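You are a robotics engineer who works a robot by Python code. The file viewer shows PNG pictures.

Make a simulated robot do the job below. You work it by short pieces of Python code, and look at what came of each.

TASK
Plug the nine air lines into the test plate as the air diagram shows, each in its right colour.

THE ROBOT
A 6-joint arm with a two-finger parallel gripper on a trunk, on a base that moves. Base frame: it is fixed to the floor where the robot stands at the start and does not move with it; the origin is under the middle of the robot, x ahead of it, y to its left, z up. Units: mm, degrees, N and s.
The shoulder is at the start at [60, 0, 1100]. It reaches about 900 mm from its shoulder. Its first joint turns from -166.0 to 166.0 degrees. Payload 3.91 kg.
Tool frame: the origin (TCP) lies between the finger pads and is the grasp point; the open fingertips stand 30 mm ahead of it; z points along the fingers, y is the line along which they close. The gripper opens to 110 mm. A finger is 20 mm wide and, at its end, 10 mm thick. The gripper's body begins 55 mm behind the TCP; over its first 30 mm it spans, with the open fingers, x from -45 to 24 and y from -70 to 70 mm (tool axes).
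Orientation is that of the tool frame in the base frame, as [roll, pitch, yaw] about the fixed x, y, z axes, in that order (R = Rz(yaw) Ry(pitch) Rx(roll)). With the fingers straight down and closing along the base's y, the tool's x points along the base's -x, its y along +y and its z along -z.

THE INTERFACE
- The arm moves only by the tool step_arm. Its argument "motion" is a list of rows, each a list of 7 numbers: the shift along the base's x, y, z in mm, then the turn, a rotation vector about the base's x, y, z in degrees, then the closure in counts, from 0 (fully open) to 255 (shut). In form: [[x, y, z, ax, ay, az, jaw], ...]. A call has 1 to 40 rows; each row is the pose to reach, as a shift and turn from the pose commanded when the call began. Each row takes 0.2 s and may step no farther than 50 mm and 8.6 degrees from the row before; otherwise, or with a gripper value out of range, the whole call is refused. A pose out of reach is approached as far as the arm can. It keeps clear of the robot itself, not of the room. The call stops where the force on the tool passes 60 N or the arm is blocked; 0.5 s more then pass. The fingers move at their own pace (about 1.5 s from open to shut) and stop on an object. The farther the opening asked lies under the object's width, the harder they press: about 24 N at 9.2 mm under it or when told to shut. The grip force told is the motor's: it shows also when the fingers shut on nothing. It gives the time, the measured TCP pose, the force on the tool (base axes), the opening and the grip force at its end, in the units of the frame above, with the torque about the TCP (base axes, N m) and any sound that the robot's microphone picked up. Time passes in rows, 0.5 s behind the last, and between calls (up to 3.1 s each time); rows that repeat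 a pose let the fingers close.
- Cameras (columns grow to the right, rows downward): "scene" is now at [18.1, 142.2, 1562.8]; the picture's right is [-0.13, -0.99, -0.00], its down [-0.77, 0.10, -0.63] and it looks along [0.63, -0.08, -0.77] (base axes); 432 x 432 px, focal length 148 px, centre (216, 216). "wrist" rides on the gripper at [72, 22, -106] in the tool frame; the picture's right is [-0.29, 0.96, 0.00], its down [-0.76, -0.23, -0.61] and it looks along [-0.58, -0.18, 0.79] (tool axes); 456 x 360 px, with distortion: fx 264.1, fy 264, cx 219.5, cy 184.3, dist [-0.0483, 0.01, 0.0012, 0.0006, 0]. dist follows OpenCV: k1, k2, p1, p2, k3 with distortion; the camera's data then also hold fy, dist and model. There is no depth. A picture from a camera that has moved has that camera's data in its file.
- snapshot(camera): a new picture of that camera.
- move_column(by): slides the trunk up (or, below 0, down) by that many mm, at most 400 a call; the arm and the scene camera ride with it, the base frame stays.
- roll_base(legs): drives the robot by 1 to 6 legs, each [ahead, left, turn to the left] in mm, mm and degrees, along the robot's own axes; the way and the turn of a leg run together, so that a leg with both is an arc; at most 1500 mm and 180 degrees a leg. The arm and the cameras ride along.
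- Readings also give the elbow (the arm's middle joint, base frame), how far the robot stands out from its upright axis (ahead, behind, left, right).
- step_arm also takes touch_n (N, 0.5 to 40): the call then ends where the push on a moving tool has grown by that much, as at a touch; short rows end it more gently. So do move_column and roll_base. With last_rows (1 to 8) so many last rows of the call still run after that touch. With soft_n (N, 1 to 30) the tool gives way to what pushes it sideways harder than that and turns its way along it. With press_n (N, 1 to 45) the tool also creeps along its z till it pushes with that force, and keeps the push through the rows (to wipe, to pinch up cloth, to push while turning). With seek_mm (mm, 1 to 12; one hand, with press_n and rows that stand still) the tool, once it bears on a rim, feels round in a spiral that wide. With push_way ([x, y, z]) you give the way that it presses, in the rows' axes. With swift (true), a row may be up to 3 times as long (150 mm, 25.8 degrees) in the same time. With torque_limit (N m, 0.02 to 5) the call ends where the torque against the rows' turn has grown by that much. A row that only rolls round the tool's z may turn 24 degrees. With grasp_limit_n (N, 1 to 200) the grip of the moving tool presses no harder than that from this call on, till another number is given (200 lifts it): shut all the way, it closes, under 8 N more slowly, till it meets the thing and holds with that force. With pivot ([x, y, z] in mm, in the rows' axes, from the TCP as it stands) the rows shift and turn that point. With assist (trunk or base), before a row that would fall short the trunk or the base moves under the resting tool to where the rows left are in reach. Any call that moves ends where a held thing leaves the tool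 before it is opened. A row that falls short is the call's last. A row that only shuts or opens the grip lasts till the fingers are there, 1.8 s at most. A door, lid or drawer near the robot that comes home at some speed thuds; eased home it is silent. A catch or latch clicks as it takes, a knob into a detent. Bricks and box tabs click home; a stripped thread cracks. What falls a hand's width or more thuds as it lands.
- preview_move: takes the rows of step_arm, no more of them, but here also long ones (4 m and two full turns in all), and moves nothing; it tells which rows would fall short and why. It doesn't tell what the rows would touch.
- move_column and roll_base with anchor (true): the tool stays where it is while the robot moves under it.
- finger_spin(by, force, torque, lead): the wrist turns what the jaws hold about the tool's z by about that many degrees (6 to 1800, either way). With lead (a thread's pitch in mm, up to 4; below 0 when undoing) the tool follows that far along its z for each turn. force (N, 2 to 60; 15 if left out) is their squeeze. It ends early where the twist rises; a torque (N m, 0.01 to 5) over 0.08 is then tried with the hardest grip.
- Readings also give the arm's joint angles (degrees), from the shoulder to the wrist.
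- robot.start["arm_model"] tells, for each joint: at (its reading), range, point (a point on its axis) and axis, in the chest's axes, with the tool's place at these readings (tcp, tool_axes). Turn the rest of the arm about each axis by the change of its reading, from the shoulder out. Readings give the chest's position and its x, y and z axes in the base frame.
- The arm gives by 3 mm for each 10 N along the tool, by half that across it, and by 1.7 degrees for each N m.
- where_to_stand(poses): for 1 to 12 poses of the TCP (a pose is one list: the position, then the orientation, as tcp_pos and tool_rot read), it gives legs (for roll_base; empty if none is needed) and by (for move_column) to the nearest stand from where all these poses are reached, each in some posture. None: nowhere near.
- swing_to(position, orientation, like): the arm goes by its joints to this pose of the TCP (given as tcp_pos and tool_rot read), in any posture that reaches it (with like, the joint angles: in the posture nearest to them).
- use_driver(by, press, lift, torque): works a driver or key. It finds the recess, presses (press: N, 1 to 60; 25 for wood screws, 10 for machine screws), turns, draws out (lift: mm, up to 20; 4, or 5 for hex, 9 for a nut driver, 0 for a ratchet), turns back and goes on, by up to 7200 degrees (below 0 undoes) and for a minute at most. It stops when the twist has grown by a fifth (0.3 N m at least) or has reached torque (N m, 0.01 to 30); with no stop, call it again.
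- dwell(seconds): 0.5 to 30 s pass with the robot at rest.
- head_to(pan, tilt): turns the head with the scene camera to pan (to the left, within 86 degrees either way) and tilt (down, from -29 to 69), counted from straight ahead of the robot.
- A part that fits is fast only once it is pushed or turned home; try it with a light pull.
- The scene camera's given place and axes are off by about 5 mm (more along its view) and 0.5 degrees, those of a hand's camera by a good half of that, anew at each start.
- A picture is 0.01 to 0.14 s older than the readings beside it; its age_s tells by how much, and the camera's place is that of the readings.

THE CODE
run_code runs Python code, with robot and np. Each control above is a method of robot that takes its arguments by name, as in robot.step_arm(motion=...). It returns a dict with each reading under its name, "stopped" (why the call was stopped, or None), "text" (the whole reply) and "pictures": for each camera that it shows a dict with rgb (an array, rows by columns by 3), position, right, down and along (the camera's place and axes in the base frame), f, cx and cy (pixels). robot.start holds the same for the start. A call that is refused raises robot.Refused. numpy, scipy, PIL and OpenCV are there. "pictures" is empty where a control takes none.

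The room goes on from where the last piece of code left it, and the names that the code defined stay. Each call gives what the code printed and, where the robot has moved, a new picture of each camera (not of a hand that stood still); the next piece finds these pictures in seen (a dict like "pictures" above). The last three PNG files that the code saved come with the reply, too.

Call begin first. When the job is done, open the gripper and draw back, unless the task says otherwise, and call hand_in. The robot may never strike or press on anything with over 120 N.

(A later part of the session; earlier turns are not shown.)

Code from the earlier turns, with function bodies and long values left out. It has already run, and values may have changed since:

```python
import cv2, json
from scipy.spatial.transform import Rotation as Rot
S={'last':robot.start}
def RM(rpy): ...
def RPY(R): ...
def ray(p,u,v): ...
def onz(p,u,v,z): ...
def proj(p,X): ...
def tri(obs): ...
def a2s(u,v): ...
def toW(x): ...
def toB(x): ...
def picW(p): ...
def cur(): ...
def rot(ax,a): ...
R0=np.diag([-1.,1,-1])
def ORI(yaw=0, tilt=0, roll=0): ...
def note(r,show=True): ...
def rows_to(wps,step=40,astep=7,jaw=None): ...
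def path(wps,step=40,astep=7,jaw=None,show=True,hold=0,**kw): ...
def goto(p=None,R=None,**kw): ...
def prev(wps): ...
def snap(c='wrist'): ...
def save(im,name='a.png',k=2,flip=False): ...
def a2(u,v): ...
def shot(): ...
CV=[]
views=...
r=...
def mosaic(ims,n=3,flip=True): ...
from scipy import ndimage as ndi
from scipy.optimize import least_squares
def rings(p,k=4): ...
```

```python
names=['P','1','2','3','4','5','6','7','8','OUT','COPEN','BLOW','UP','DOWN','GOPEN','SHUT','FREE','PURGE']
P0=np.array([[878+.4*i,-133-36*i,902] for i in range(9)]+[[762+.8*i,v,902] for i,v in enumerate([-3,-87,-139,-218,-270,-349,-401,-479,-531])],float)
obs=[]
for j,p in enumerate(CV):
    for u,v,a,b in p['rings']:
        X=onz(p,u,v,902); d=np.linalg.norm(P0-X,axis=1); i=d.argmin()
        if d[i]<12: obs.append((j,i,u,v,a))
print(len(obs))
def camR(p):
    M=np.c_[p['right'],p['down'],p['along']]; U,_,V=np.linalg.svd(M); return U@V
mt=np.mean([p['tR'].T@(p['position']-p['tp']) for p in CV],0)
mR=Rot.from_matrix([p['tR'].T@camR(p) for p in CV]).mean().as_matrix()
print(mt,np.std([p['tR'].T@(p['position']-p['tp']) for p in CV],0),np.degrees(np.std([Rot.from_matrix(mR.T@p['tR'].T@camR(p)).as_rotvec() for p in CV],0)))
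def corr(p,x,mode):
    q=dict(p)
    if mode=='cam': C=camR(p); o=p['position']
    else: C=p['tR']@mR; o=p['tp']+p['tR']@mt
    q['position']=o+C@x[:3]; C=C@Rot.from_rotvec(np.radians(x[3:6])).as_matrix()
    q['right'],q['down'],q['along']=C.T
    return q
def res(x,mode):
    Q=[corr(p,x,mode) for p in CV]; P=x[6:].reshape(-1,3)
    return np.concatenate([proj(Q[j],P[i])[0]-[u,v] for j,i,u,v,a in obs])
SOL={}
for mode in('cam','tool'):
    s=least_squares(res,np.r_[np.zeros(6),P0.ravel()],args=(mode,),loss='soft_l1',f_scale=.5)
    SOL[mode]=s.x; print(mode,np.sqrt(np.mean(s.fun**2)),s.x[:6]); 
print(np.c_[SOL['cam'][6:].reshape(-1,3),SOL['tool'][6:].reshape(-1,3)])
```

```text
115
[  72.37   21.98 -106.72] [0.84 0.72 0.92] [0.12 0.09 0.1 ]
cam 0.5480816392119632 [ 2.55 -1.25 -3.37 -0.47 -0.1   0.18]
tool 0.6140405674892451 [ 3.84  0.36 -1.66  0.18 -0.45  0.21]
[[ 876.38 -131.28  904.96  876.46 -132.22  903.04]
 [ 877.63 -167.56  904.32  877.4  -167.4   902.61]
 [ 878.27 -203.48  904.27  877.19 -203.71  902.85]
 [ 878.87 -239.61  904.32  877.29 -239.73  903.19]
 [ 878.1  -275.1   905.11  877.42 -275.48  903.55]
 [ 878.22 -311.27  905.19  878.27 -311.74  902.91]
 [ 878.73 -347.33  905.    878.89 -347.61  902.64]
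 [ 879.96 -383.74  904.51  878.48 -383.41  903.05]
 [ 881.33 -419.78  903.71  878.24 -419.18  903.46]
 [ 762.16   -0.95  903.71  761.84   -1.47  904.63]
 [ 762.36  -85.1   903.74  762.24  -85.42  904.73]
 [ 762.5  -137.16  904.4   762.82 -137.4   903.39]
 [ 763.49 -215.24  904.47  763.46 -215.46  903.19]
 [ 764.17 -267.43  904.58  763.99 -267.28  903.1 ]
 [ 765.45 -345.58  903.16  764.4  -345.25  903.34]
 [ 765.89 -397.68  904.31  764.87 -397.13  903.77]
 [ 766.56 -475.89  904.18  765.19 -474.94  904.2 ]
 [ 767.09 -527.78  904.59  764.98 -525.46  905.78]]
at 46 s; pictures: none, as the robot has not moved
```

```python
def layout(y):
    # y: u0,v0,z,ang,du,vm0,pitch,zm, front offsets(8)
    a=np.radians(y[3]); ev=np.array([np.sin(a),-np.cos(a),0]); eu=np.array([np.cos(a),np.sin(a),0]); o=np.array(y[:3])
    return np.array([o+eu*y[4]+ev*(y[5]+y[6]*i)+[0,0,y[7]] for i in range(9)]+[o+ev*t for t in [0,*y[8:16]]])
y0=np.r_[762,-1,904,.45,114,131,36,0,84,136,214,266,344,396,474,526]
def setcam(p,o,C):
    q=dict(p); q['position']=o; q['right'],q['down'],q['along']=C.T; return q
def rv(x): return Rot.from_rotvec(np.radians(x)).as_matrix()
def res2(x):
    P=layout(x[6:22]); out=[]; Q=[]
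    for j,p in enumerate(CV):
        d=x[22+6*j:28+6*j]
        tp=p['tp']+d[:3]; tR=rv(d[3:])@p['tR']
        C=tR@mR; o=tp+tR@mt
        out+=[d[:3]/.6,d[3:]/.1,(o-p['position'])/.6,np.degrees(Rot.from_matrix(C@camR(p).T).as_rotvec())/.1]
        Q.append(setcam(p,o+tR@x[:3],C@rv(x[3:6])))
    out.append(np.concatenate([proj(Q[j],P[i])[0]-[u,v] for j,i,u,v,a in obs])/.12)
    return np.concatenate(out)
s=least_squares(res2,np.r_[np.zeros(6),y0,np.zeros(6*len(CV))],loss='soft_l1',f_scale=2)
print(s.x[:6],s.x[6:22]); cov=np.linalg.inv(s.jac.T@s.jac); print(np.sqrt(np.diag(cov))[:22])
f=s.fun; print('px rms',np.sqrt(np.mean((f[12*len(CV):]*.12)**2)),'prior rms',np.sqrt(np.mean(f[:12*len(CV)].reshape(-1,12)**2,0)))
PORT=dict(zip(names,layout(s.x[6:22]))); print(PORT)
MT=mt+s.x[:3]; MR=mR@rv(s.x[3:6]); print(MT)
XB=s.x.copy()
```

```text
[ 0.58  3.11 -2.09 -0.09 -0.19  0.24] [761.58  -1.63 904.42   0.55 113.73 131.09  35.96   0.12  83.98 135.88 213.84 265.83 343.74 395.69 473.65 525.6 ]
[0.28 0.23 0.58 0.05 0.04 0.04 0.3  0.34 0.6  0.05 0.13 0.19 0.04 0.12 0.16 0.2  0.26 0.31 0.37 0.42 0.5  0.56]
px rms 0.061043765548704436 prior rms [0.77 0.99 0.99 0.68 0.63 0.58 0.9  0.68 0.9  0.54 0.69 0.55]
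{'P': array([ 876.57, -131.61,  904.54]), '1': array([ 876.92, -167.57,  904.54]), '2': array([ 877.26, -203.52,  904.54]), '3': array([ 877.61, -239.48,  904.54]), '4': array([ 877.95, -275.43,  904.54]), '5': array([ 878.3 , -311.39,  904.54]), '6': array([ 878.65, -347.34,  904.54]), '7': array([ 878.99, -383.29,  904.54]), '8': array([ 879.34, -419.25,  904.54]), 'OUT': array([761.58,  -1.63, 904.42]), 'COPEN': array([762.39, -85.6 , 904.42]), 'BLOW': array([ 762.89, -137.5 ,  904.42]), 'UP': array([ 763.64, -215.46,  904.42]), 'DOWN': array([ 764.14, -267.44,  904.42]), 'GOPEN': array([ 764.89, -345.35,  904.42]), 'SHUT': array([ 765.39, -397.3 ,  904.42]), 'FREE': array([ 766.14, -475.26,  904.42]), 'PURGE': array([ 766.64, -527.21,  904.42])}
[  72.95   25.09 -108.81]
at 46 s; pictures: none, as the robot has not moved
```

```python
def fixcam(p):
    C1=camR(p); o1=p['position']
    tR=Rot.from_matrix([p['tR'],C1@mR.T]).mean().as_matrix()
    tp=(p['tp']+o1-tR@mt)/2
    q=setcam(p,tp+tR@MT,tR@MR); q['tp']=tp; q['tR']=tR; return q
def shot():
    r=robot.snapshot(camera='wrist'); p=picW(r['pictures']['wrist']); p['tp'],p['tR']=cur(); q=fixcam(p); q['open']=S['last']['opening']; return q
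# mask of the open gripper in the wrist picture
GM=np.zeros((360,456),np.uint8)
cv2.fillPoly(GM,[np.array([(0,310),(28,255),(48,243),(88,188),(112,155),(126,154),(143,180),(136,232),(338,185),(309,132),(308,102),(327,97),(348,118),(365,118),(412,172),(428,170),(447,195),(456,250),(456,360),(0,360)])],1)
def ortho(ps,z,u0,u1,v0,v1,res=1.,mask=True):
    # picture: up = +u, left = +v
    U,V=np.meshgrid(np.arange(u1,u0,-res),np.arange(v1,v0,-res),indexing='ij')
    X=np.c_[U.ravel(),V.ravel(),np.full(U.size,z)]
    out=np.zeros((U.size,3),np.uint8); best=np.full(U.size,1e9)
    for p in ps:
        D=X-p['position']; c=np.c_[D@p['right'],D@p['down'],D@p['along']]
        x=c[:,0]/np.maximum(c[:,2],1); y=c[:,1]/np.maximum(c[:,2],1); r2=x*x+y*y
        if 'dist' in p:
            k1,k2,p1,p2,_=p['dist']; f=1+k1*r2+k2*r2*r2
            x,y=x*f+2*p1*x*y+p2*(r2+2*x*x),y*f+p1*(r2+2*y*y)+2*p2*x*y
        uu=(x*p['f']+p['cx']).astype(np.float32); vv=(y*p.get('fy',p['f'])+p['cy']).astype(np.float32)
        H,Wd=p['rgb'].shape[:2]
        ok=(c[:,2]>1)&(r2<3)&(uu>=0)&(uu<Wd-1)&(vv>=0)&(vv<H-1)
        if mask and 'dist' in p: ok&=GM[np.clip(vv,0,H-1).astype(int),np.clip(uu,0,Wd-1).astype(int)]==0
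        sc=np.linalg.norm(D,axis=1); ok&=sc<best
        im=cv2.remap(p['rgb'],uu.reshape(U.shape),vv.reshape(U.shape),cv2.INTER_CUBIC).reshape(-1,3)
        out[ok]=im[ok]; best[ok]=sc[ok]
    return out.reshape(*U.shape,3)
def grid(im,u0,u1,v0,v1,res,st=50):
    im=im.copy()
    for u in np.arange(np.ceil(u0/st)*st,u1,st):
        y=int(round((u1-u)/res)); cv2.line(im,(0,y),(8,y),(255,255,255),1); cv2.putText(im,str(int(u)),(10,y+4),0,.4,(255,255,255),1)
        for v in np.arange(np.ceil(v0/st)*st,v1,st):
            x=int(round((v1-v)/res)); cv2.drawMarker(im,(x,y),(255,255,255),cv2.MARKER_CROSS,5)
    for v in np.arange(np.ceil(v0/st)*st,v1,st):
        x=int(round((v1-v)/res)); cv2.putText(im,str(int(v)),(x-14,12),0,.4,(255,255,255),1)
    return im
HV=[]
for pos in [(640,100),(640,-120),(640,-340),(640,-570),(520,-560),(520,-340),(520,-120),(500,130)]:
    r=goto([*pos,1050],ORI(15,-8),hold=1,show=False); HV.append(shot())
    if r['stopped']: print(r['text']); break
b=(420,800,-780,300)
save(grid(ortho(HV,866,*b,.75),*b,.75),'a.png',1)
```

```text
at 63 s; pictures: scene, wrist, a.png
```

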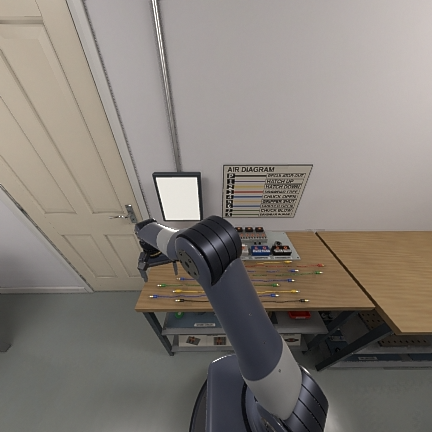

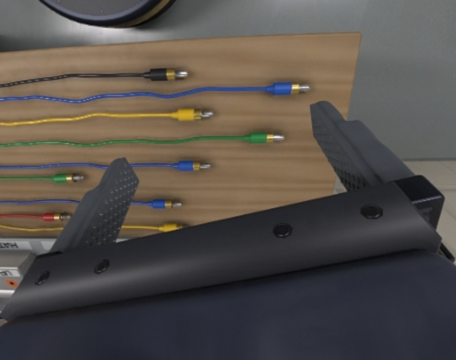

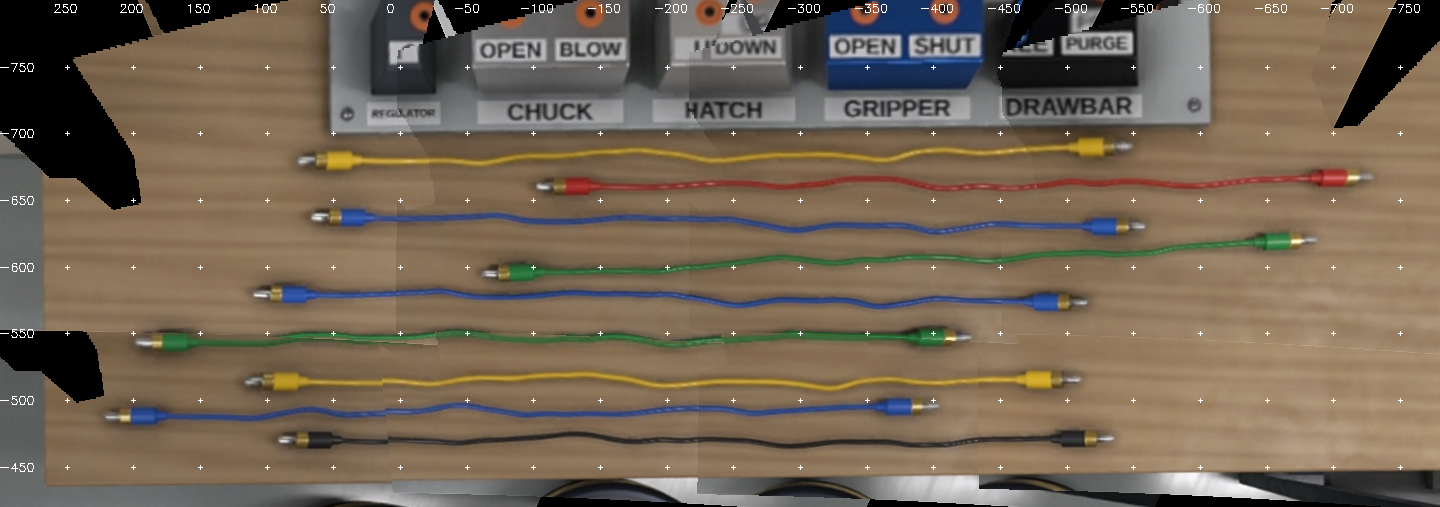

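```python
sc=snap('scene'); print(sc['position'],sc['along'])
prev([([480,100,1250],ORI(15,-8)),([430,60,1400],ORI(90,30))])
r=goto([480,100,1250],ORI(15,-8),jaw=190)
r=goto([400,20,1360],ORI(90,30),hold=2)
print(r['joint angles'])
sc=snap('scene'); c=proj(sc,cur()[0]-cur()[1][:,2]*80)[0].astype(int); print(c)
save(sc['rgb'][max(0,c[1]-80):c[1]+80,max(0,c[0]-80):c[0]+80],'a.png',5)
```

```text
[ 131.69  -97.14 1585.8 ] [ 0.82  0.   -0.58]
every row is in reach
t 64.9 stop None p [ 480.18  106.08 1252.5 ] ypt [14.9 -7.9 -0.2] F [-0.39 -0.31  0.4 ] T [ 0.01 -0.02 -0.01] open 27.9 g 0.0
t 67.8 stop None p [ 400.88   18.04 1361.7 ] ypt [90.5 30.2 -0.1] F [-0.15 -0.17 -0.7 ] T [-0.01  0.    0.  ] open 27.9 g 0.0
[-34.4, -0.9, 0.0, 72.9, 24.6, 89.9, -52.1]
[179 202]
at 68 s; pictures: scene, wrist, a.png
```

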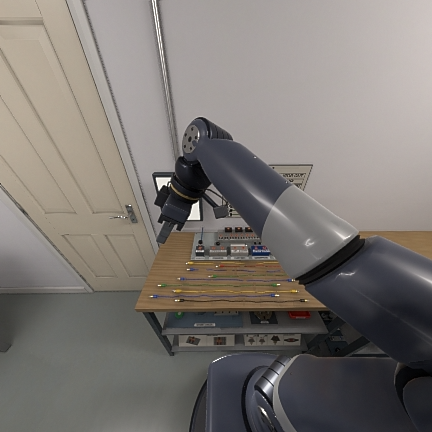

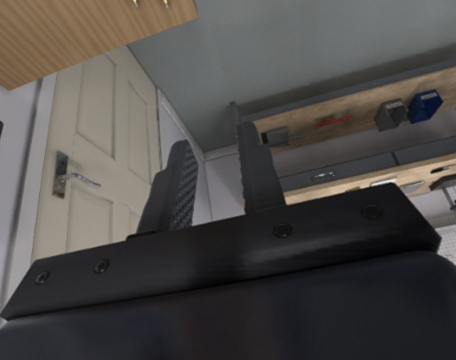

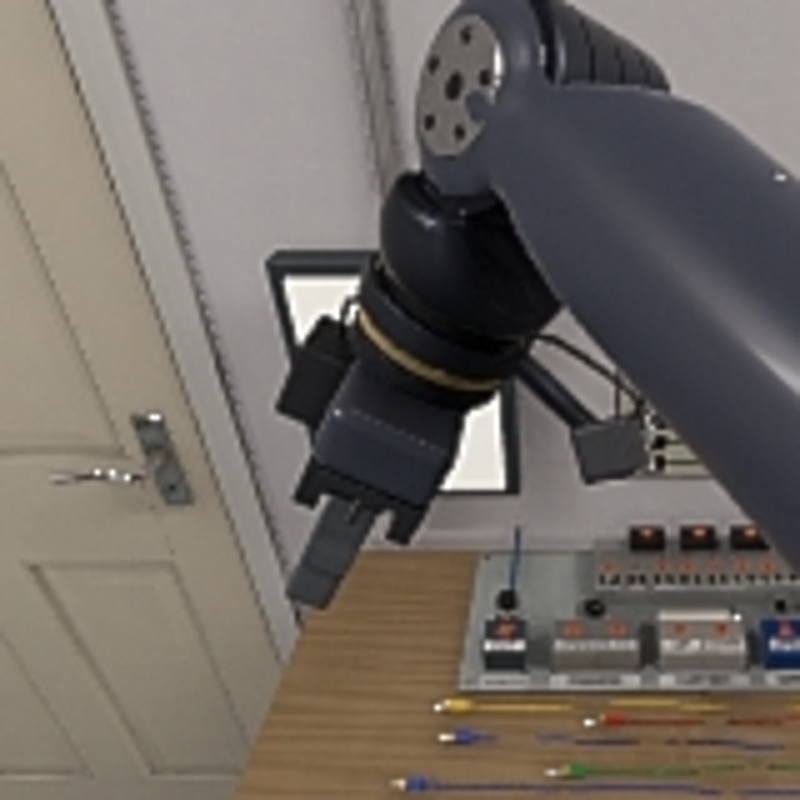

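```python
def toolview(sc,plane='xz',off=0,res=.4):
    tp,tR=cur()
    A,B=np.meshgrid(np.arange(-130,130,res),np.arange(-230,60,res))
    X=np.c_[A.ravel(),np.full(A.size,off),B.ravel()] if plane=='xz' else np.c_[np.full(A.size,off),A.ravel(),B.ravel()]
    uv=proj(sc,X@tR.T+tp).astype(np.float32)
    im=cv2.remap(sc['rgb'],uv[:,0].reshape(A.shape),uv[:,1].reshape(A.shape),cv2.INTER_CUBIC)
    im=(255*(im/255)**.6).astype(np.uint8)
    for a in range(-120,130,20):
        for b_ in range(-220,60,20):
            cv2.drawMarker(im,(int((a+130)/res),int((b_+230)/res)),(255,255,0) if a==0 or b_==0 else (255,0,0),cv2.MARKER_CROSS,5)
    return im
sc=snap('scene')
# turn the hand so that its y axis points at the head camera
tp,tR=cur(); c0=np.array([330,-20,1400.]); d=c0-sc['position']; d/=np.linalg.norm(d)
y=d if d@tR[:,1]>0 else -d; z=tR[:,2]-y*(tR[:,2]@y); z/=np.linalg.norm(z); Rn=np.c_[np.cross(y,z),y,z]
prev([(c0+z*70,Rn)])
r=goto(c0+z*70,Rn,hold=2); sc=snap('scene'); A1=toolview(sc,'xz')
Rn2=Rn@rot('z',90); prev([(c0+z*70,Rn2)])
r=goto(None,Rn2,hold=2); sc=snap('scene'); A2=toolview(sc,'yz')
save(np.hstack([A1,A2]),'a.png',1)
```

```text
every row is in reach
t 69.7 stop None p [ 280.43    6.23 1359.7 ] ypt [81.3 29.5 49. ] F [-0.22 -0.05 -0.4 ] T [-0.01  0.01 -0.01] open 27.9 g 0.0
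every row is in reach
t 72.9 stop None p [ 279.74    9.6  1359.6 ] ypt [ 21.4 -40.8  41.7] F [-0.05 -0.19 -0.5 ] T [ 0.01 -0.    0.  ] open 27.9 g 0.0
at 73 s; pictures: scene, wrist, a.png
```

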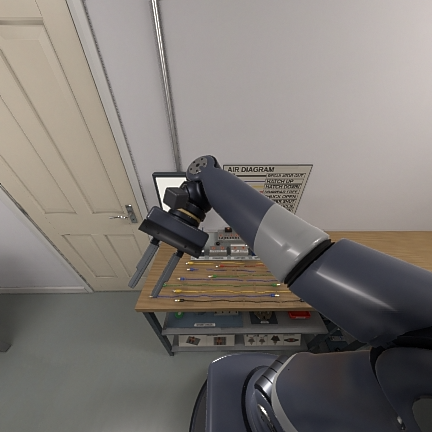

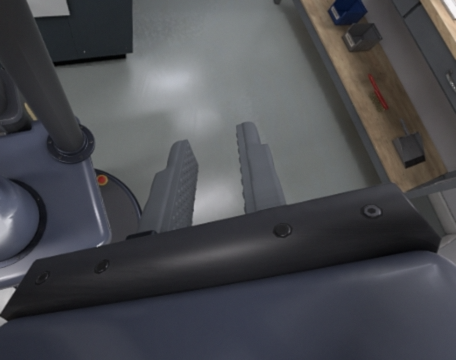

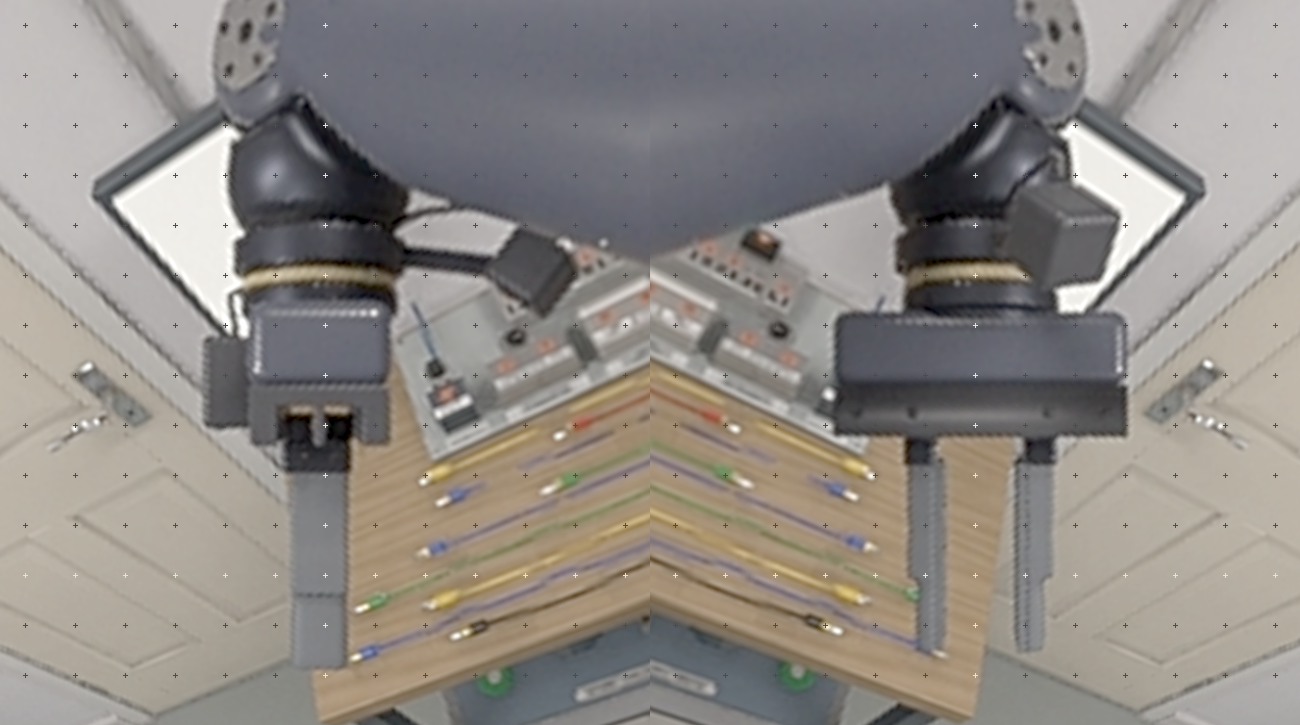

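```python
r=goto([450,-50,1300],ORI(30,0))
print(r['joint angles'])
prev([([560,-500,1100],ORI(60,-30)),([620,-640,960],ORI(90,-50))])
r=goto([560,-500,1100],ORI(60,-30)); print(r['joint angles'])
r=goto([620,-650,930],ORI(90,-50),hold=2); print(r['joint angles'])
PV=[shot()]; save(PV[-1]['rgb'][:250],'a.png',2.5)
```

```text
t 73.5 stop None p [ 293.87    6.72 1354.9 ] ypt [ 21.  -37.8  38.7] F [ 0.    0.41 -0.3 ] T [-0.01  0.    0.  ] open 27.9 g 0.1
[-32.5, 2.2, 0.0, 79.9, 51.6, 115.2, 41.2]
would fall short: row 1, 2, 3, 4, 5, 6, 7, 8, 9, 10, 11, 12, 13, 14, 15, 16, 17, 18, 19, 20, 21, 22 (row 1: joint 5 at its end (1 is at the shoulder); short by 37.0 mm and 4.0 degrees; another posture of the arm reaches the last pose; with assist the robot looks for a place from which the rows are in reach)
t 74.1 stop None p [ 293.54    5.46 1352.9 ] ypt [ 20.7 -37.4  38.3] F [ 1.1   1.06 -0.5 ] T [ 0.03 -0.01  0.01] open 27.9 g 0.0
[-32.4, 1.9, 0.0, 80.3, 51.0, 114.9, 40.6]
t 74.5 stop None p [ 293.29    2.85 1352.  ] ypt [ 21.1 -37.4  38.4] F [-0.63  1.19 -0.2 ] T [-0.02 -0.   -0.01] open 27.9 g 0.0
[-32.4, 2.0, 0.0, 80.4, 50.8, 115.2, 40.1]
at 75 s; pictures: scene, wrist, a.png
```

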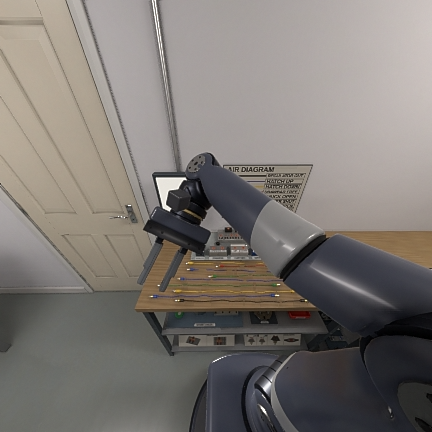

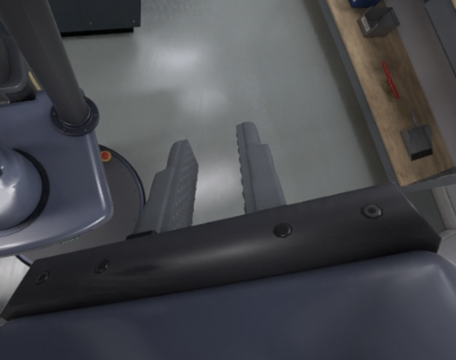

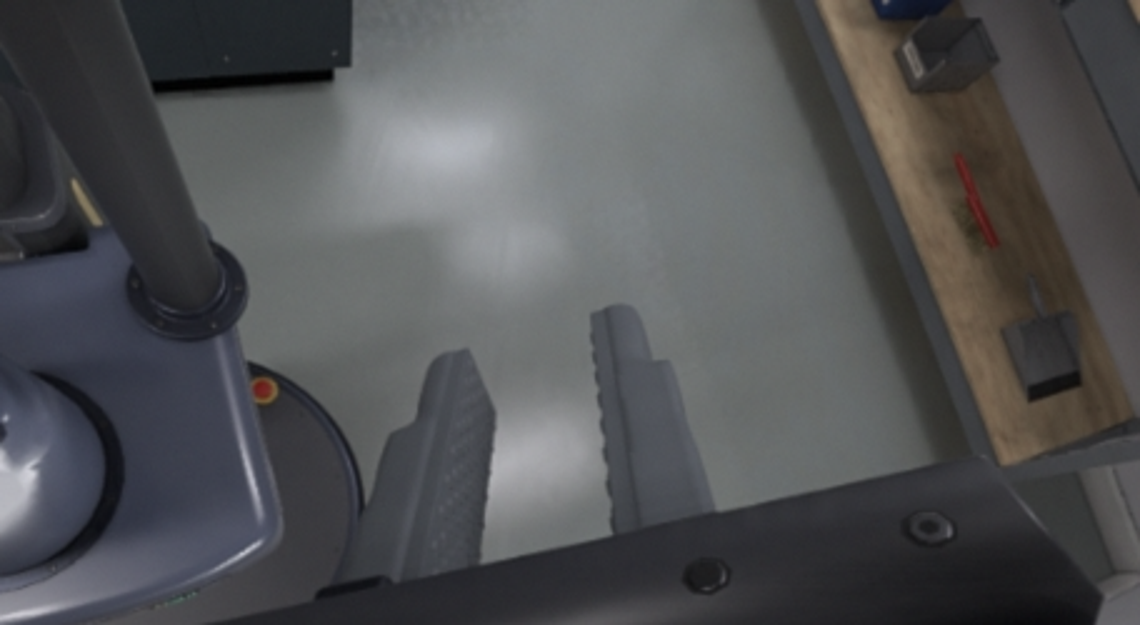

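```python
class Bad(Exception): pass
def path(wps,step=40,astep=7,jaw=None,show=True,hold=0,check=True,okstop=False,**kw):
    if jaw is not None: S['jaw']=jaw
    rows=rows_to(wps,step,astep); rows+= [rows[-1]]*hold
    if len(rows)>40: raise Bad('rows %d'%len(rows))
    if check:
        t=robot.preview_move(motion=rows)['text']
        if 'every row is in reach' not in t: raise Bad(t)
    r=note(robot.step_arm(motion=rows,**kw),show)
    if r['stopped'] and not okstop: raise Bad(r['text'])
    return r
r=goto([330,-20,1340],ORI(30,10))
r=goto([500,-200,1200],ORI(30,0)); print(r['joint angles'])
r=goto([560,-500,1100],ORI(60,-30)); print(r['joint angles'])
r=goto([620,-650,930],ORI(90,-50),hold=2); print(r['joint angles'])
PV=[shot()]; save(PV[-1]['rgb'][:250],'a.png',2.5)
```

```text
t 76.8 stop None p [ 329.86  -20.1  1338.8 ] ypt [30.  10.1 -0. ] F [-0.12  0.34 -0.3 ] T [0.01 0.04 0.01] open 27.9 g 0.1
t 79.4 stop None p [ 500.17 -198.08 1199.2 ] ypt [29.7 -0.1  0. ] F [0.29 0.34 0.2 ] T [-0.03  0.01  0.  ] open 27.9 g 0.0
[-8.9, 6.6, 0.0, 88.6, 0.0, 84.8, -20.8]
t 81.7 stop None p [ 560.87 -499.62 1101.7 ] ypt [ 60.1 -29.7   0.2] F [ 0.14 -0.24 -0.7 ] T [-0.01  0.   -0.02] open 27.9 g 0.0
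[19.6, 33.0, 0.0, 77.0, -29.8, 77.9, -71.2]
t 84.2 stop None p [ 618.73 -649.96  929.1 ] ypt [ 90.2 -50.1   0.3] F [-0.44 -0.1   0.  ] T [-0.01  0.02  0.02] open 27.9 g 0.1
[27.6, 58.5, 0.0, 75.1, -72.0, 45.6, -64.1]
at 84 s; pictures: scene, wrist, a.png
```

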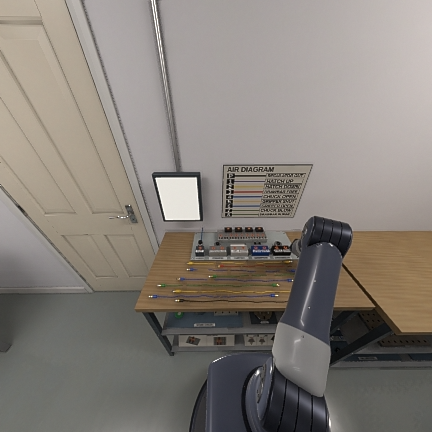

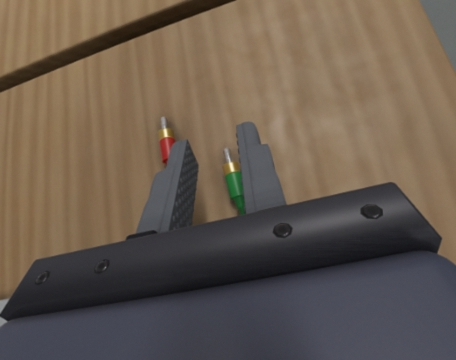

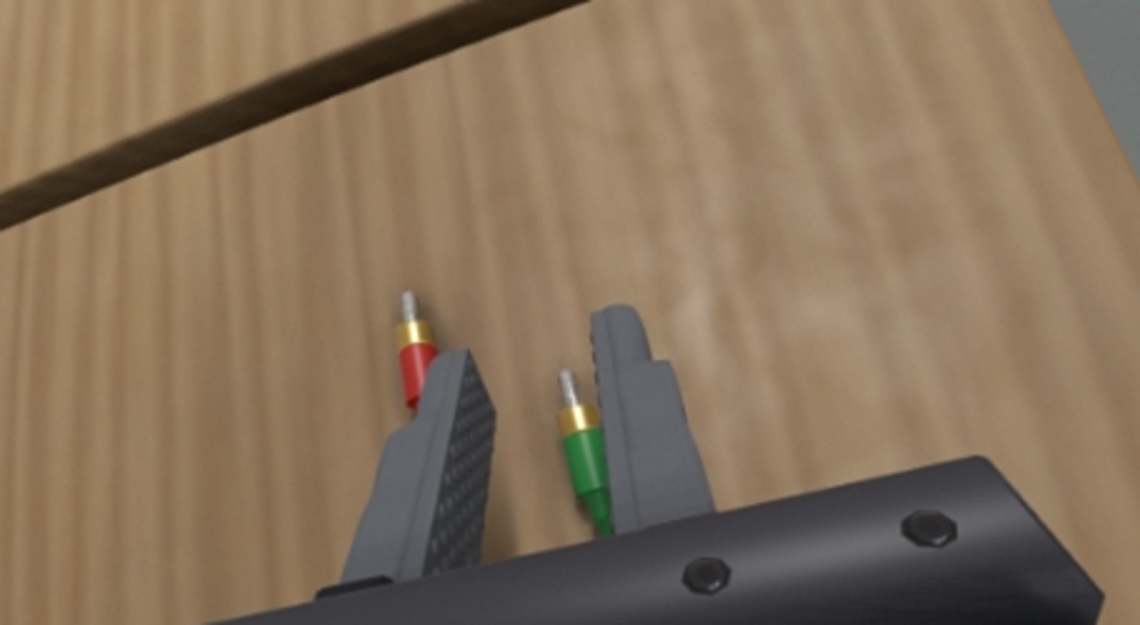

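```python
for pos,R in [([620,-610,910],ORI(90,-50)),([665,-660,910],ORI(90,-50)),([570,-620,920],ORI(100,-45))]:
    r=goto(pos,R,hold=2); PV.append(shot())
b=(595,690,-750,-620)
save(np.vstack([np.hstack([grid(ortho([p],868,*b,.2,False),*b,.2,10) for p in PV[i:i+2]]) for i in (0,2)]),'a.png',1)
```

```text
t 85.2 stop None p [ 619.71 -610.9   909.9 ] ypt [ 89.6 -50.   -0.5] F [-0.05  0.22  0.4 ] T [0.01 0.05 0.03] open 27.9 g 0.2
t 86.1 stop None p [ 667.74 -661.32  911.3 ] ypt [ 90.2 -49.9   0.4] F [ 0.12 -0.34 -0.9 ] T [-0.02 -0.03 -0.01] open 27.9 g 0.0
t 87.2 stop None p [ 569.96 -617.82  920.5 ] ypt [100.  -45.   -0.6] F [ 0.1  0.8 -0.5] T [-0.   -0.01  0.01] open 27.9 g 0.0
at 87 s; pictures: scene, wrist, a.png
```

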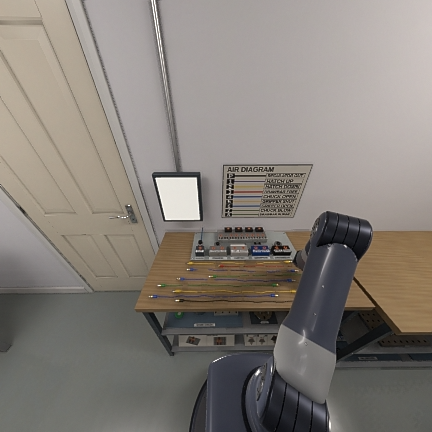

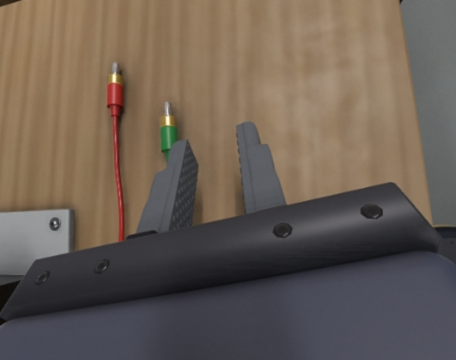

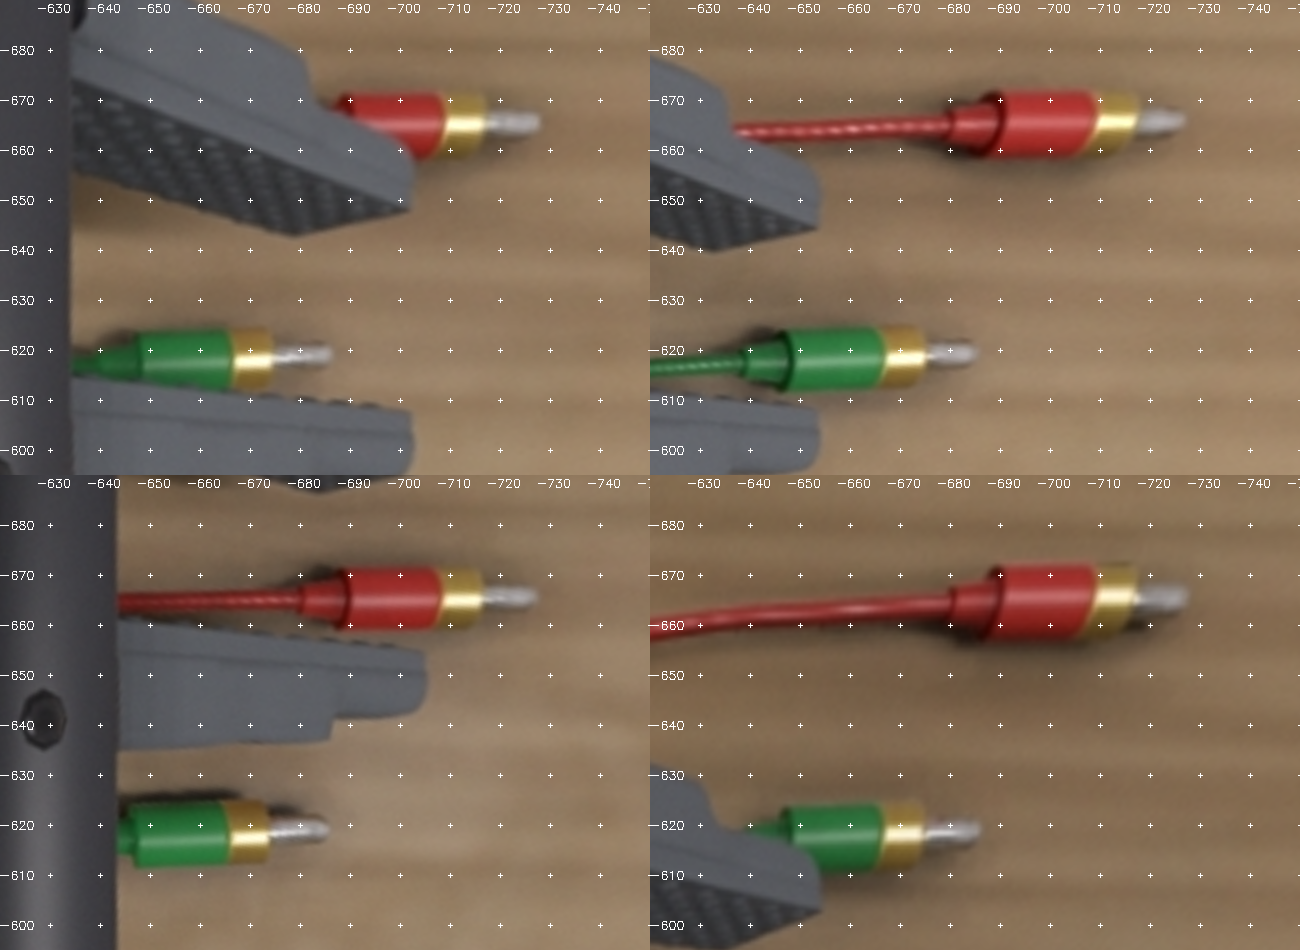

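```python
ZT=862.; AL=38.; CB=30.
def JAW(mm): return int(round(255*(1-mm/109.6)))
def gpose(T,ang,h=0,al=None,zt=None,cb=None):
    # T: plug tip (u,v); ang: direction the tip points (deg, 0=+u, 90=+v)
    al=AL if al is None else al; cb=CB if cb is None else cb
    a=np.array([np.cos(np.radians(ang)),np.sin(np.radians(ang)),0])
    R=ORI(ang-180,-(90-al)); C=np.array([T[0],T[1],(ZT if zt is None else zt)+h])-cb*a
    return C-R@[-10,0,30],R
SEG=[(0,2.2),(12,2.2),(12,5.8),(20,5.8),(20,6),(39,6),(39,3.8),(48,2.6)]
def drawplug(im,p,T,a,k,x0=0,y0=0,col=(0,255,255)):
    T=np.array(T,float); a=np.array(a,float); d=T-25*a-p['position']; n=np.cross(a,d); n/=np.linalg.norm(n); m=np.cross(a,n)
    if m@d>0: m=-m
    f=lambda X:np.round(((proj(p,X)-[x0,y0]+.5)*k-.5)*8).astype(np.int32)
    for sg in(1,-1): cv2.polylines(im,[f([T-s_*a+sg*r_*n for s_,r_ in SEG])],False,col,1,cv2.LINE_AA,3)
    for s_,r_ in[(0,2.2),(12,5.8),(20,6),(39,6)]:
        cv2.polylines(im,[f([T-s_*a+r_*(np.cos(t)*n+np.sin(t)*m) for t in np.linspace(0,np.pi,12)])],False,col,1,cv2.LINE_AA,3)
def zoom(p,box=(160,70,290,200),k=5,gam=.8):
    x0,y0,x1,y1=box
    im=cv2.resize(np.ascontiguousarray(p['rgb'][y0:y1,x0:x1]),None,fx=k,fy=k,interpolation=cv2.INTER_CUBIC)
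    return (255*(im/255)**gam).astype(np.uint8)
def adir(ang): return np.array([np.cos(np.radians(ang)),np.sin(np.radians(ang)),0])
def look_plug(T,ang,name='a.png',z=None):
    p=shot(); z=ZT+6 if z is None else z; T3=np.array([T[0],T[1],z]); c=proj(p,T3-20*adir(ang))[0].astype(int)
    box=(max(0,c[0]-55),max(0,c[1]-55),c[0]+55,max(0,c[1]-55)+110); im=zoom(p,box,5); drawplug(im,p,T3,adir(ang),5,box[0],box[1])
    m=T3-20*adir(ang); b=(round(m[0])-44,round(m[0])+44,round(m[1])-44,round(m[1])+44)
    o=grid(ortho([p],z,*b,.16,False),*b,.16,10)[:550,:550]
    save(np.hstack([im,o]),name,1); return p
def settle():
    return note(robot.dwell(seconds=.5),False)
def fine(p,R,n=2,tol=.9,**kw):
    for i in range(n):
        r=goto(p,R,hold=1,show=False,**kw)
        if np.linalg.norm(cur()[0]-p)<tol: break
    return note(r)
T,ang=(619.3,-686),-88
pp,R=gpose(T,ang,20)
goto(pp+[0,10,15],R,jaw=JAW(23),hold=1)
fine(pp-12*adir(ang),R)
p=look_plug(T,ang)
```

```text
t 88.3 stop None p [ 619.02 -629.4   921.4 ] ypt [ 92.1 -52.3   0.5] F [ 0.31 -1.21  1.4 ] T [ 0.01 -0.03  0.01] open 23.6 g 0.1
t 89.0 stop None p [ 616.92 -626.28  908.8 ] ypt [ 92.1 -51.8  -0.2] F [-0.07  0.12 -0.8 ] T [-0.01  0.    0.02] open 23.6 g 0.0
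at 89 s; pictures: scene, wrist, a.png
```

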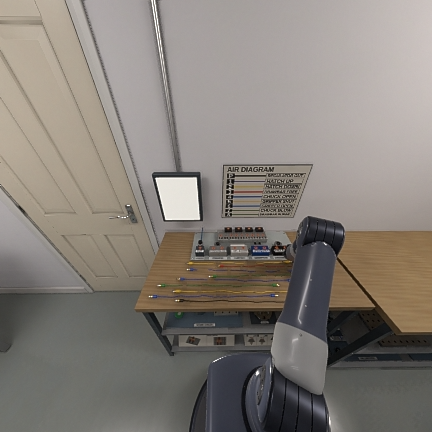

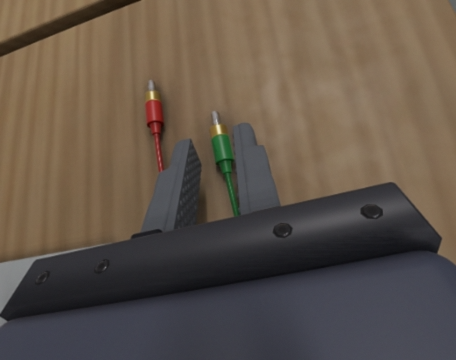

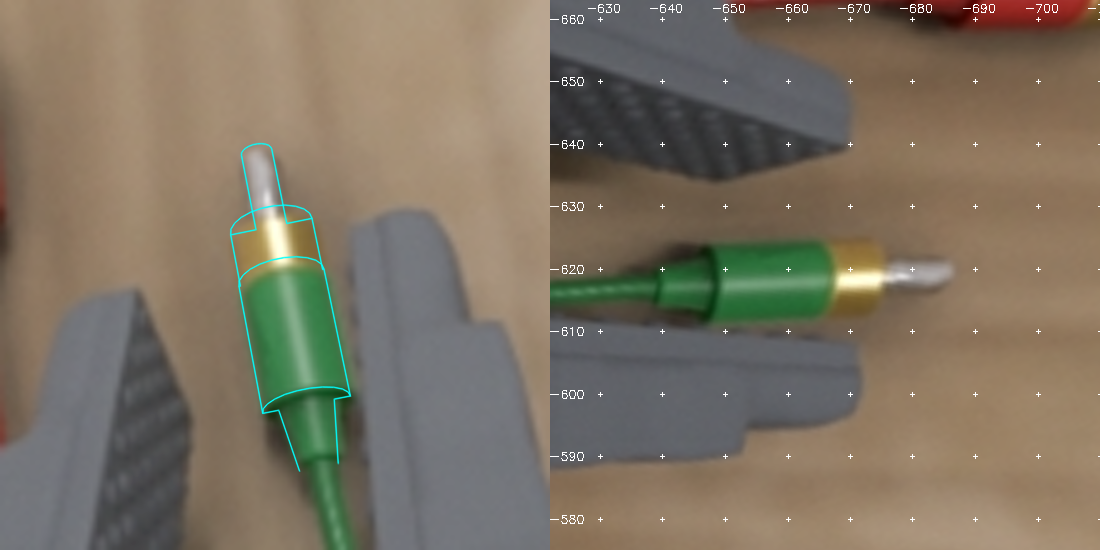

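```python
SEG=[(0,1.5),(1,2.2),(13,2.2),(13,5.8),(21,5.8),(21,6),(39.5,6),(39.5,3.8),(48,2.6)]
def drawplug(im,p,T,a,k,x0=0,y0=0,col=(0,255,255)):
    T=np.array(T,float); a=np.array(a,float); d=T-25*a-p['position']; n=np.cross(a,d); n/=np.linalg.norm(n); m=np.cross(a,n)
    if m@d>0: m=-m
    f=lambda X:np.round(((proj(p,X)-[x0,y0]+.5)*k-.5)*8).astype(np.int32)
    for sg in(1,-1): cv2.polylines(im,[f([T-s_*a+sg*r_*n for s_,r_ in SEG])],False,col,1,cv2.LINE_AA,3)
    for s_,r_ in[(0,1.5),(13,5.8),(21,6),(39.5,6)]:
        cv2.polylines(im,[f([T-s_*a+r_*(np.cos(t)*n+np.sin(t)*m) for t in np.linspace(0,np.pi,12)])],False,col,1,cv2.LINE_AA,3)
def rel(d,n=1,jaw=None,hold=0,show=True,**kw):
    if jaw is not None: S['jaw']=jaw
    d=toB(d); rows=[[*map(float,d*(i+1)/n),0,0,0,S['jaw']] for i in range(n)]; rows+=[rows[-1]]*hold
    return note(robot.step_arm(motion=rows,**kw),show)
def corner(): p,R=cur(); return p+R@[-10,0,30]
pp,R=gpose(T,ang,8); fine(pp,R)
r=rel([0,0,-12],12,touch_n=3); print(corner()); print(r['text'])
p=look_plug(T,ang)
```

```text
t 90.0 stop None p [ 616.19 -638.48  896.3 ] ypt [ 92.  -52.4  -0.2] F [-0.75 -0.12  0.2 ] T [0.   0.01 0.  ] open 23.6 g 0.0
t 93.2 stop stopped in row 12: the force on the tool changed by as much as was asked; the commanded pose now lies on the row's line, as far along as the tool got p [ 616.67 -639.02  886.9 ] ypt [ 92.2 -51.6  -0.1] F [-0.8  -0.31  0.5 ] T [0. 0. 0.] open 23.6 g 0.0
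[ 617.39 -656.3   860.43]
time: 93.2
tcp_pos: [755.4, -466.9, 886.9]
tool_rot: [-179.9, -51.6, -73.5]
contact_force: [-0.7, -0.5, 0.5]
ft_torque: [0.0, 0.0, 0.0]
opening: 23.6
grasp_force: 0.0
joint angles: [26.6, 63.1, 0.0, 77.1, -81.3, 44.1, -53.7]
elbow: [522.7, -268.9, 1291.9]
joints allow a turn about the tool's z of: [220.0, -120.0]
trunk travel left (down, up): [-540.0, 50.0]
robot x, y, heading: [160.4, -219.6, 14.4]
stands out: [572.0, 296.0, 296.0, 417.0]
chest position: [160.1, -220.2, 1100.6]
chest axes: [[0.969, 0.2472, -0.001], [-0.2472, 0.969, 0.0002], [0.001, 0.0, 1.0]]
head pan, tilt: [0.1, 35.1]
stopped in row 12: the force on the tool changed by as much as was asked; the commanded pose now lies on the row's line, as far along as the tool got
at 93 s; pictures: scene, wrist, a.png
```

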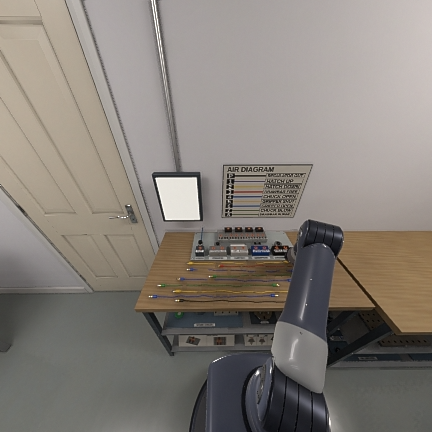

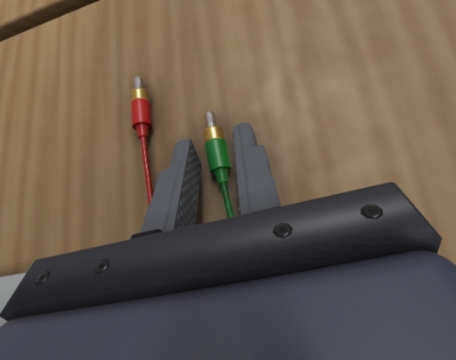

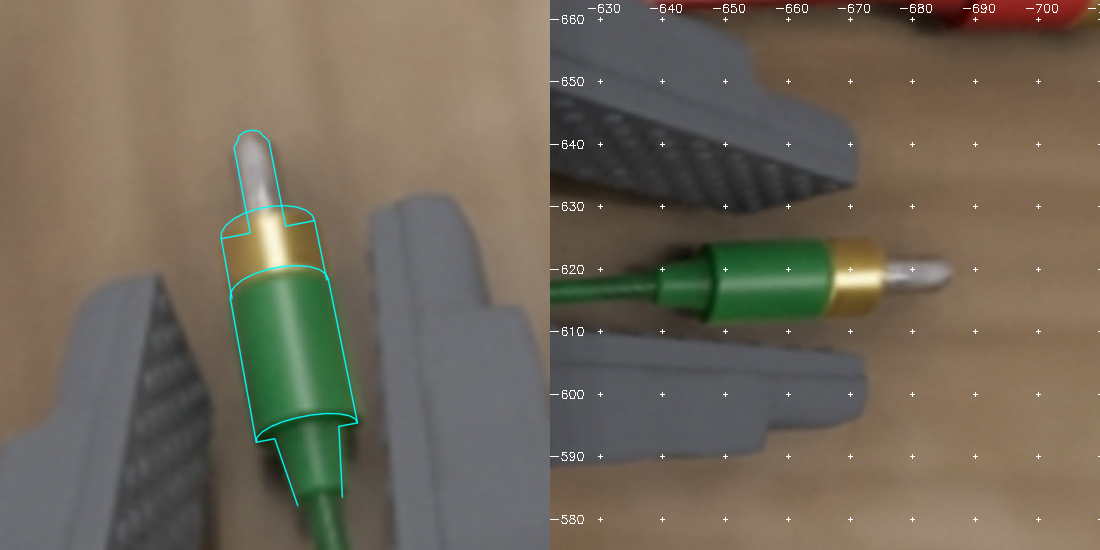

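```python
r=rel([0,0,.4],1,jaw=255,hold=3)
g0=look_plug(T,ang,'a.png')
r=rel([0,0,30],3,hold=1)
g1=shot()
save(np.hstack([zoom(g0,(170,90,280,200)),zoom(g1,(170,90,280,200))]),'b.png',1)
print(g0['tR'].T@(np.array([*T,867.5])-g0['tp']))
```

```text
t 94.5 stop None p [ 616.6  -639.31  887.1 ] ypt [ 92.3 -51.6   0. ] F [-0.39  0.1  -0.6 ] T [ 0.01 -0.02 -0.02] open 11.7 g 24.0
t 95.6 stop None p [ 615.17 -638.84  917.  ] ypt [ 92.3 -51.6   0. ] F [-0.73 -0.02  0.4 ] T [-0.02  0.01 -0.01] open 11.7 g 24.1
[13.62 -0.36 49.4 ]
at 96 s; pictures: scene, wrist, a.png, b.png
```

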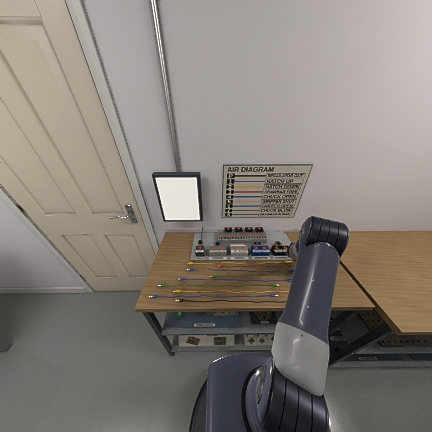

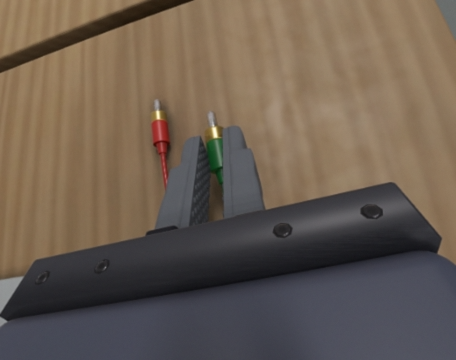

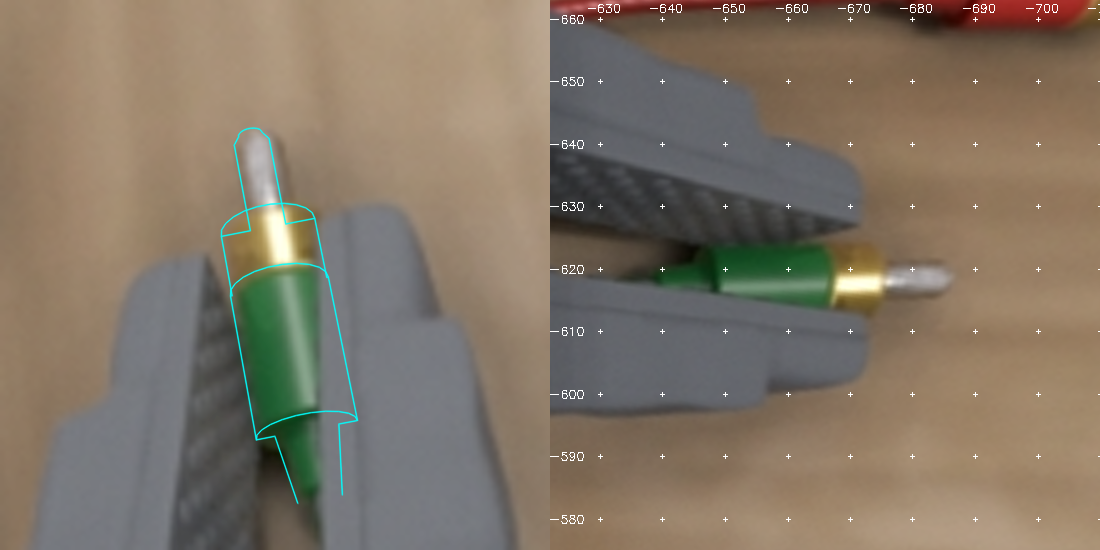

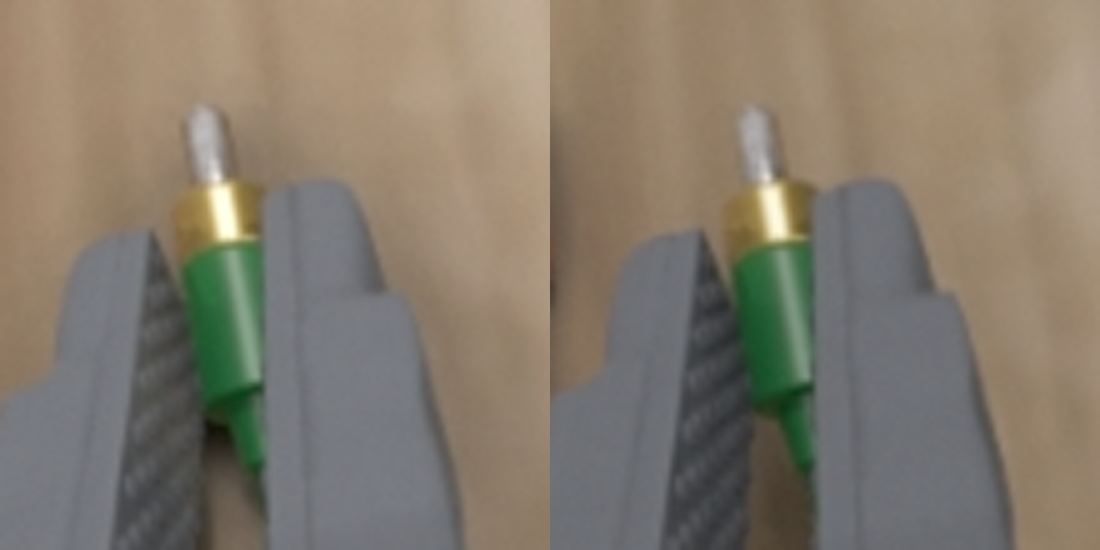

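```python
H={'t':np.array([13.6,0,49.4]),'al':38.4}
def ypt():
    e=Rot.from_matrix(cur()[1]@R0.T).as_euler('xyz',degrees=True); return e[2],-e[1]
def tip(): p,R=cur(); return p+R@H['t']
def carry(pts,n=4,**kw):
    # pts: list of (tip position, yaw, tilt)
    y0,t0=ypt(); p0=tip(); w=[]
    for p1,y1,t1 in pts:
        p1=np.array(p1,float)
        m=int(max(1,np.ceil(np.hypot(y1-y0,t1-t0)/6.5),np.ceil(np.linalg.norm(p1-p0)/kw.get('step',25))))
        for i in range(1,m+1):
            f=i/m; R=ORI(y0+(y1-y0)*f,t0+(t1-t0)*f); w.append((p0+(p1-p0)*f-R@H['t'],R))
        p0,y0,t0=p1,y1,t1
    kw['step']=48; kw['astep']=8.3
    for i in range(0,len(w),36): r=path(w[i:i+36],hold=1,**kw)
    return r
def scv(name='s.png',box=(130,205,340,320),k=6):
    sc=snap('scene'); save(zoom(sc,box,k,.9),name,1); return sc
r=carry([([630,-660,960],92,-40),([680,-600,990],60,20),([745,-540,980],0,38.4)])
print(r['joint angles'])
sc=scv(); g2=shot(); save(zoom(g2,(170,90,280,200)),'b.png',1)
```

```text
t 100.8 stop None p [ 725.28 -538.84 1027.8 ] ypt [-0.1 38.  -0.1] F [ 1.14 -0.39 -0.5 ] T [-0.01  0.01  0.01] open 11.7 g 23.3
[33.1, 46.1, 0.0, 72.0, 36.8, 34.0, -58.8]
at 101 s; pictures: scene, wrist, s.png, b.png
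```

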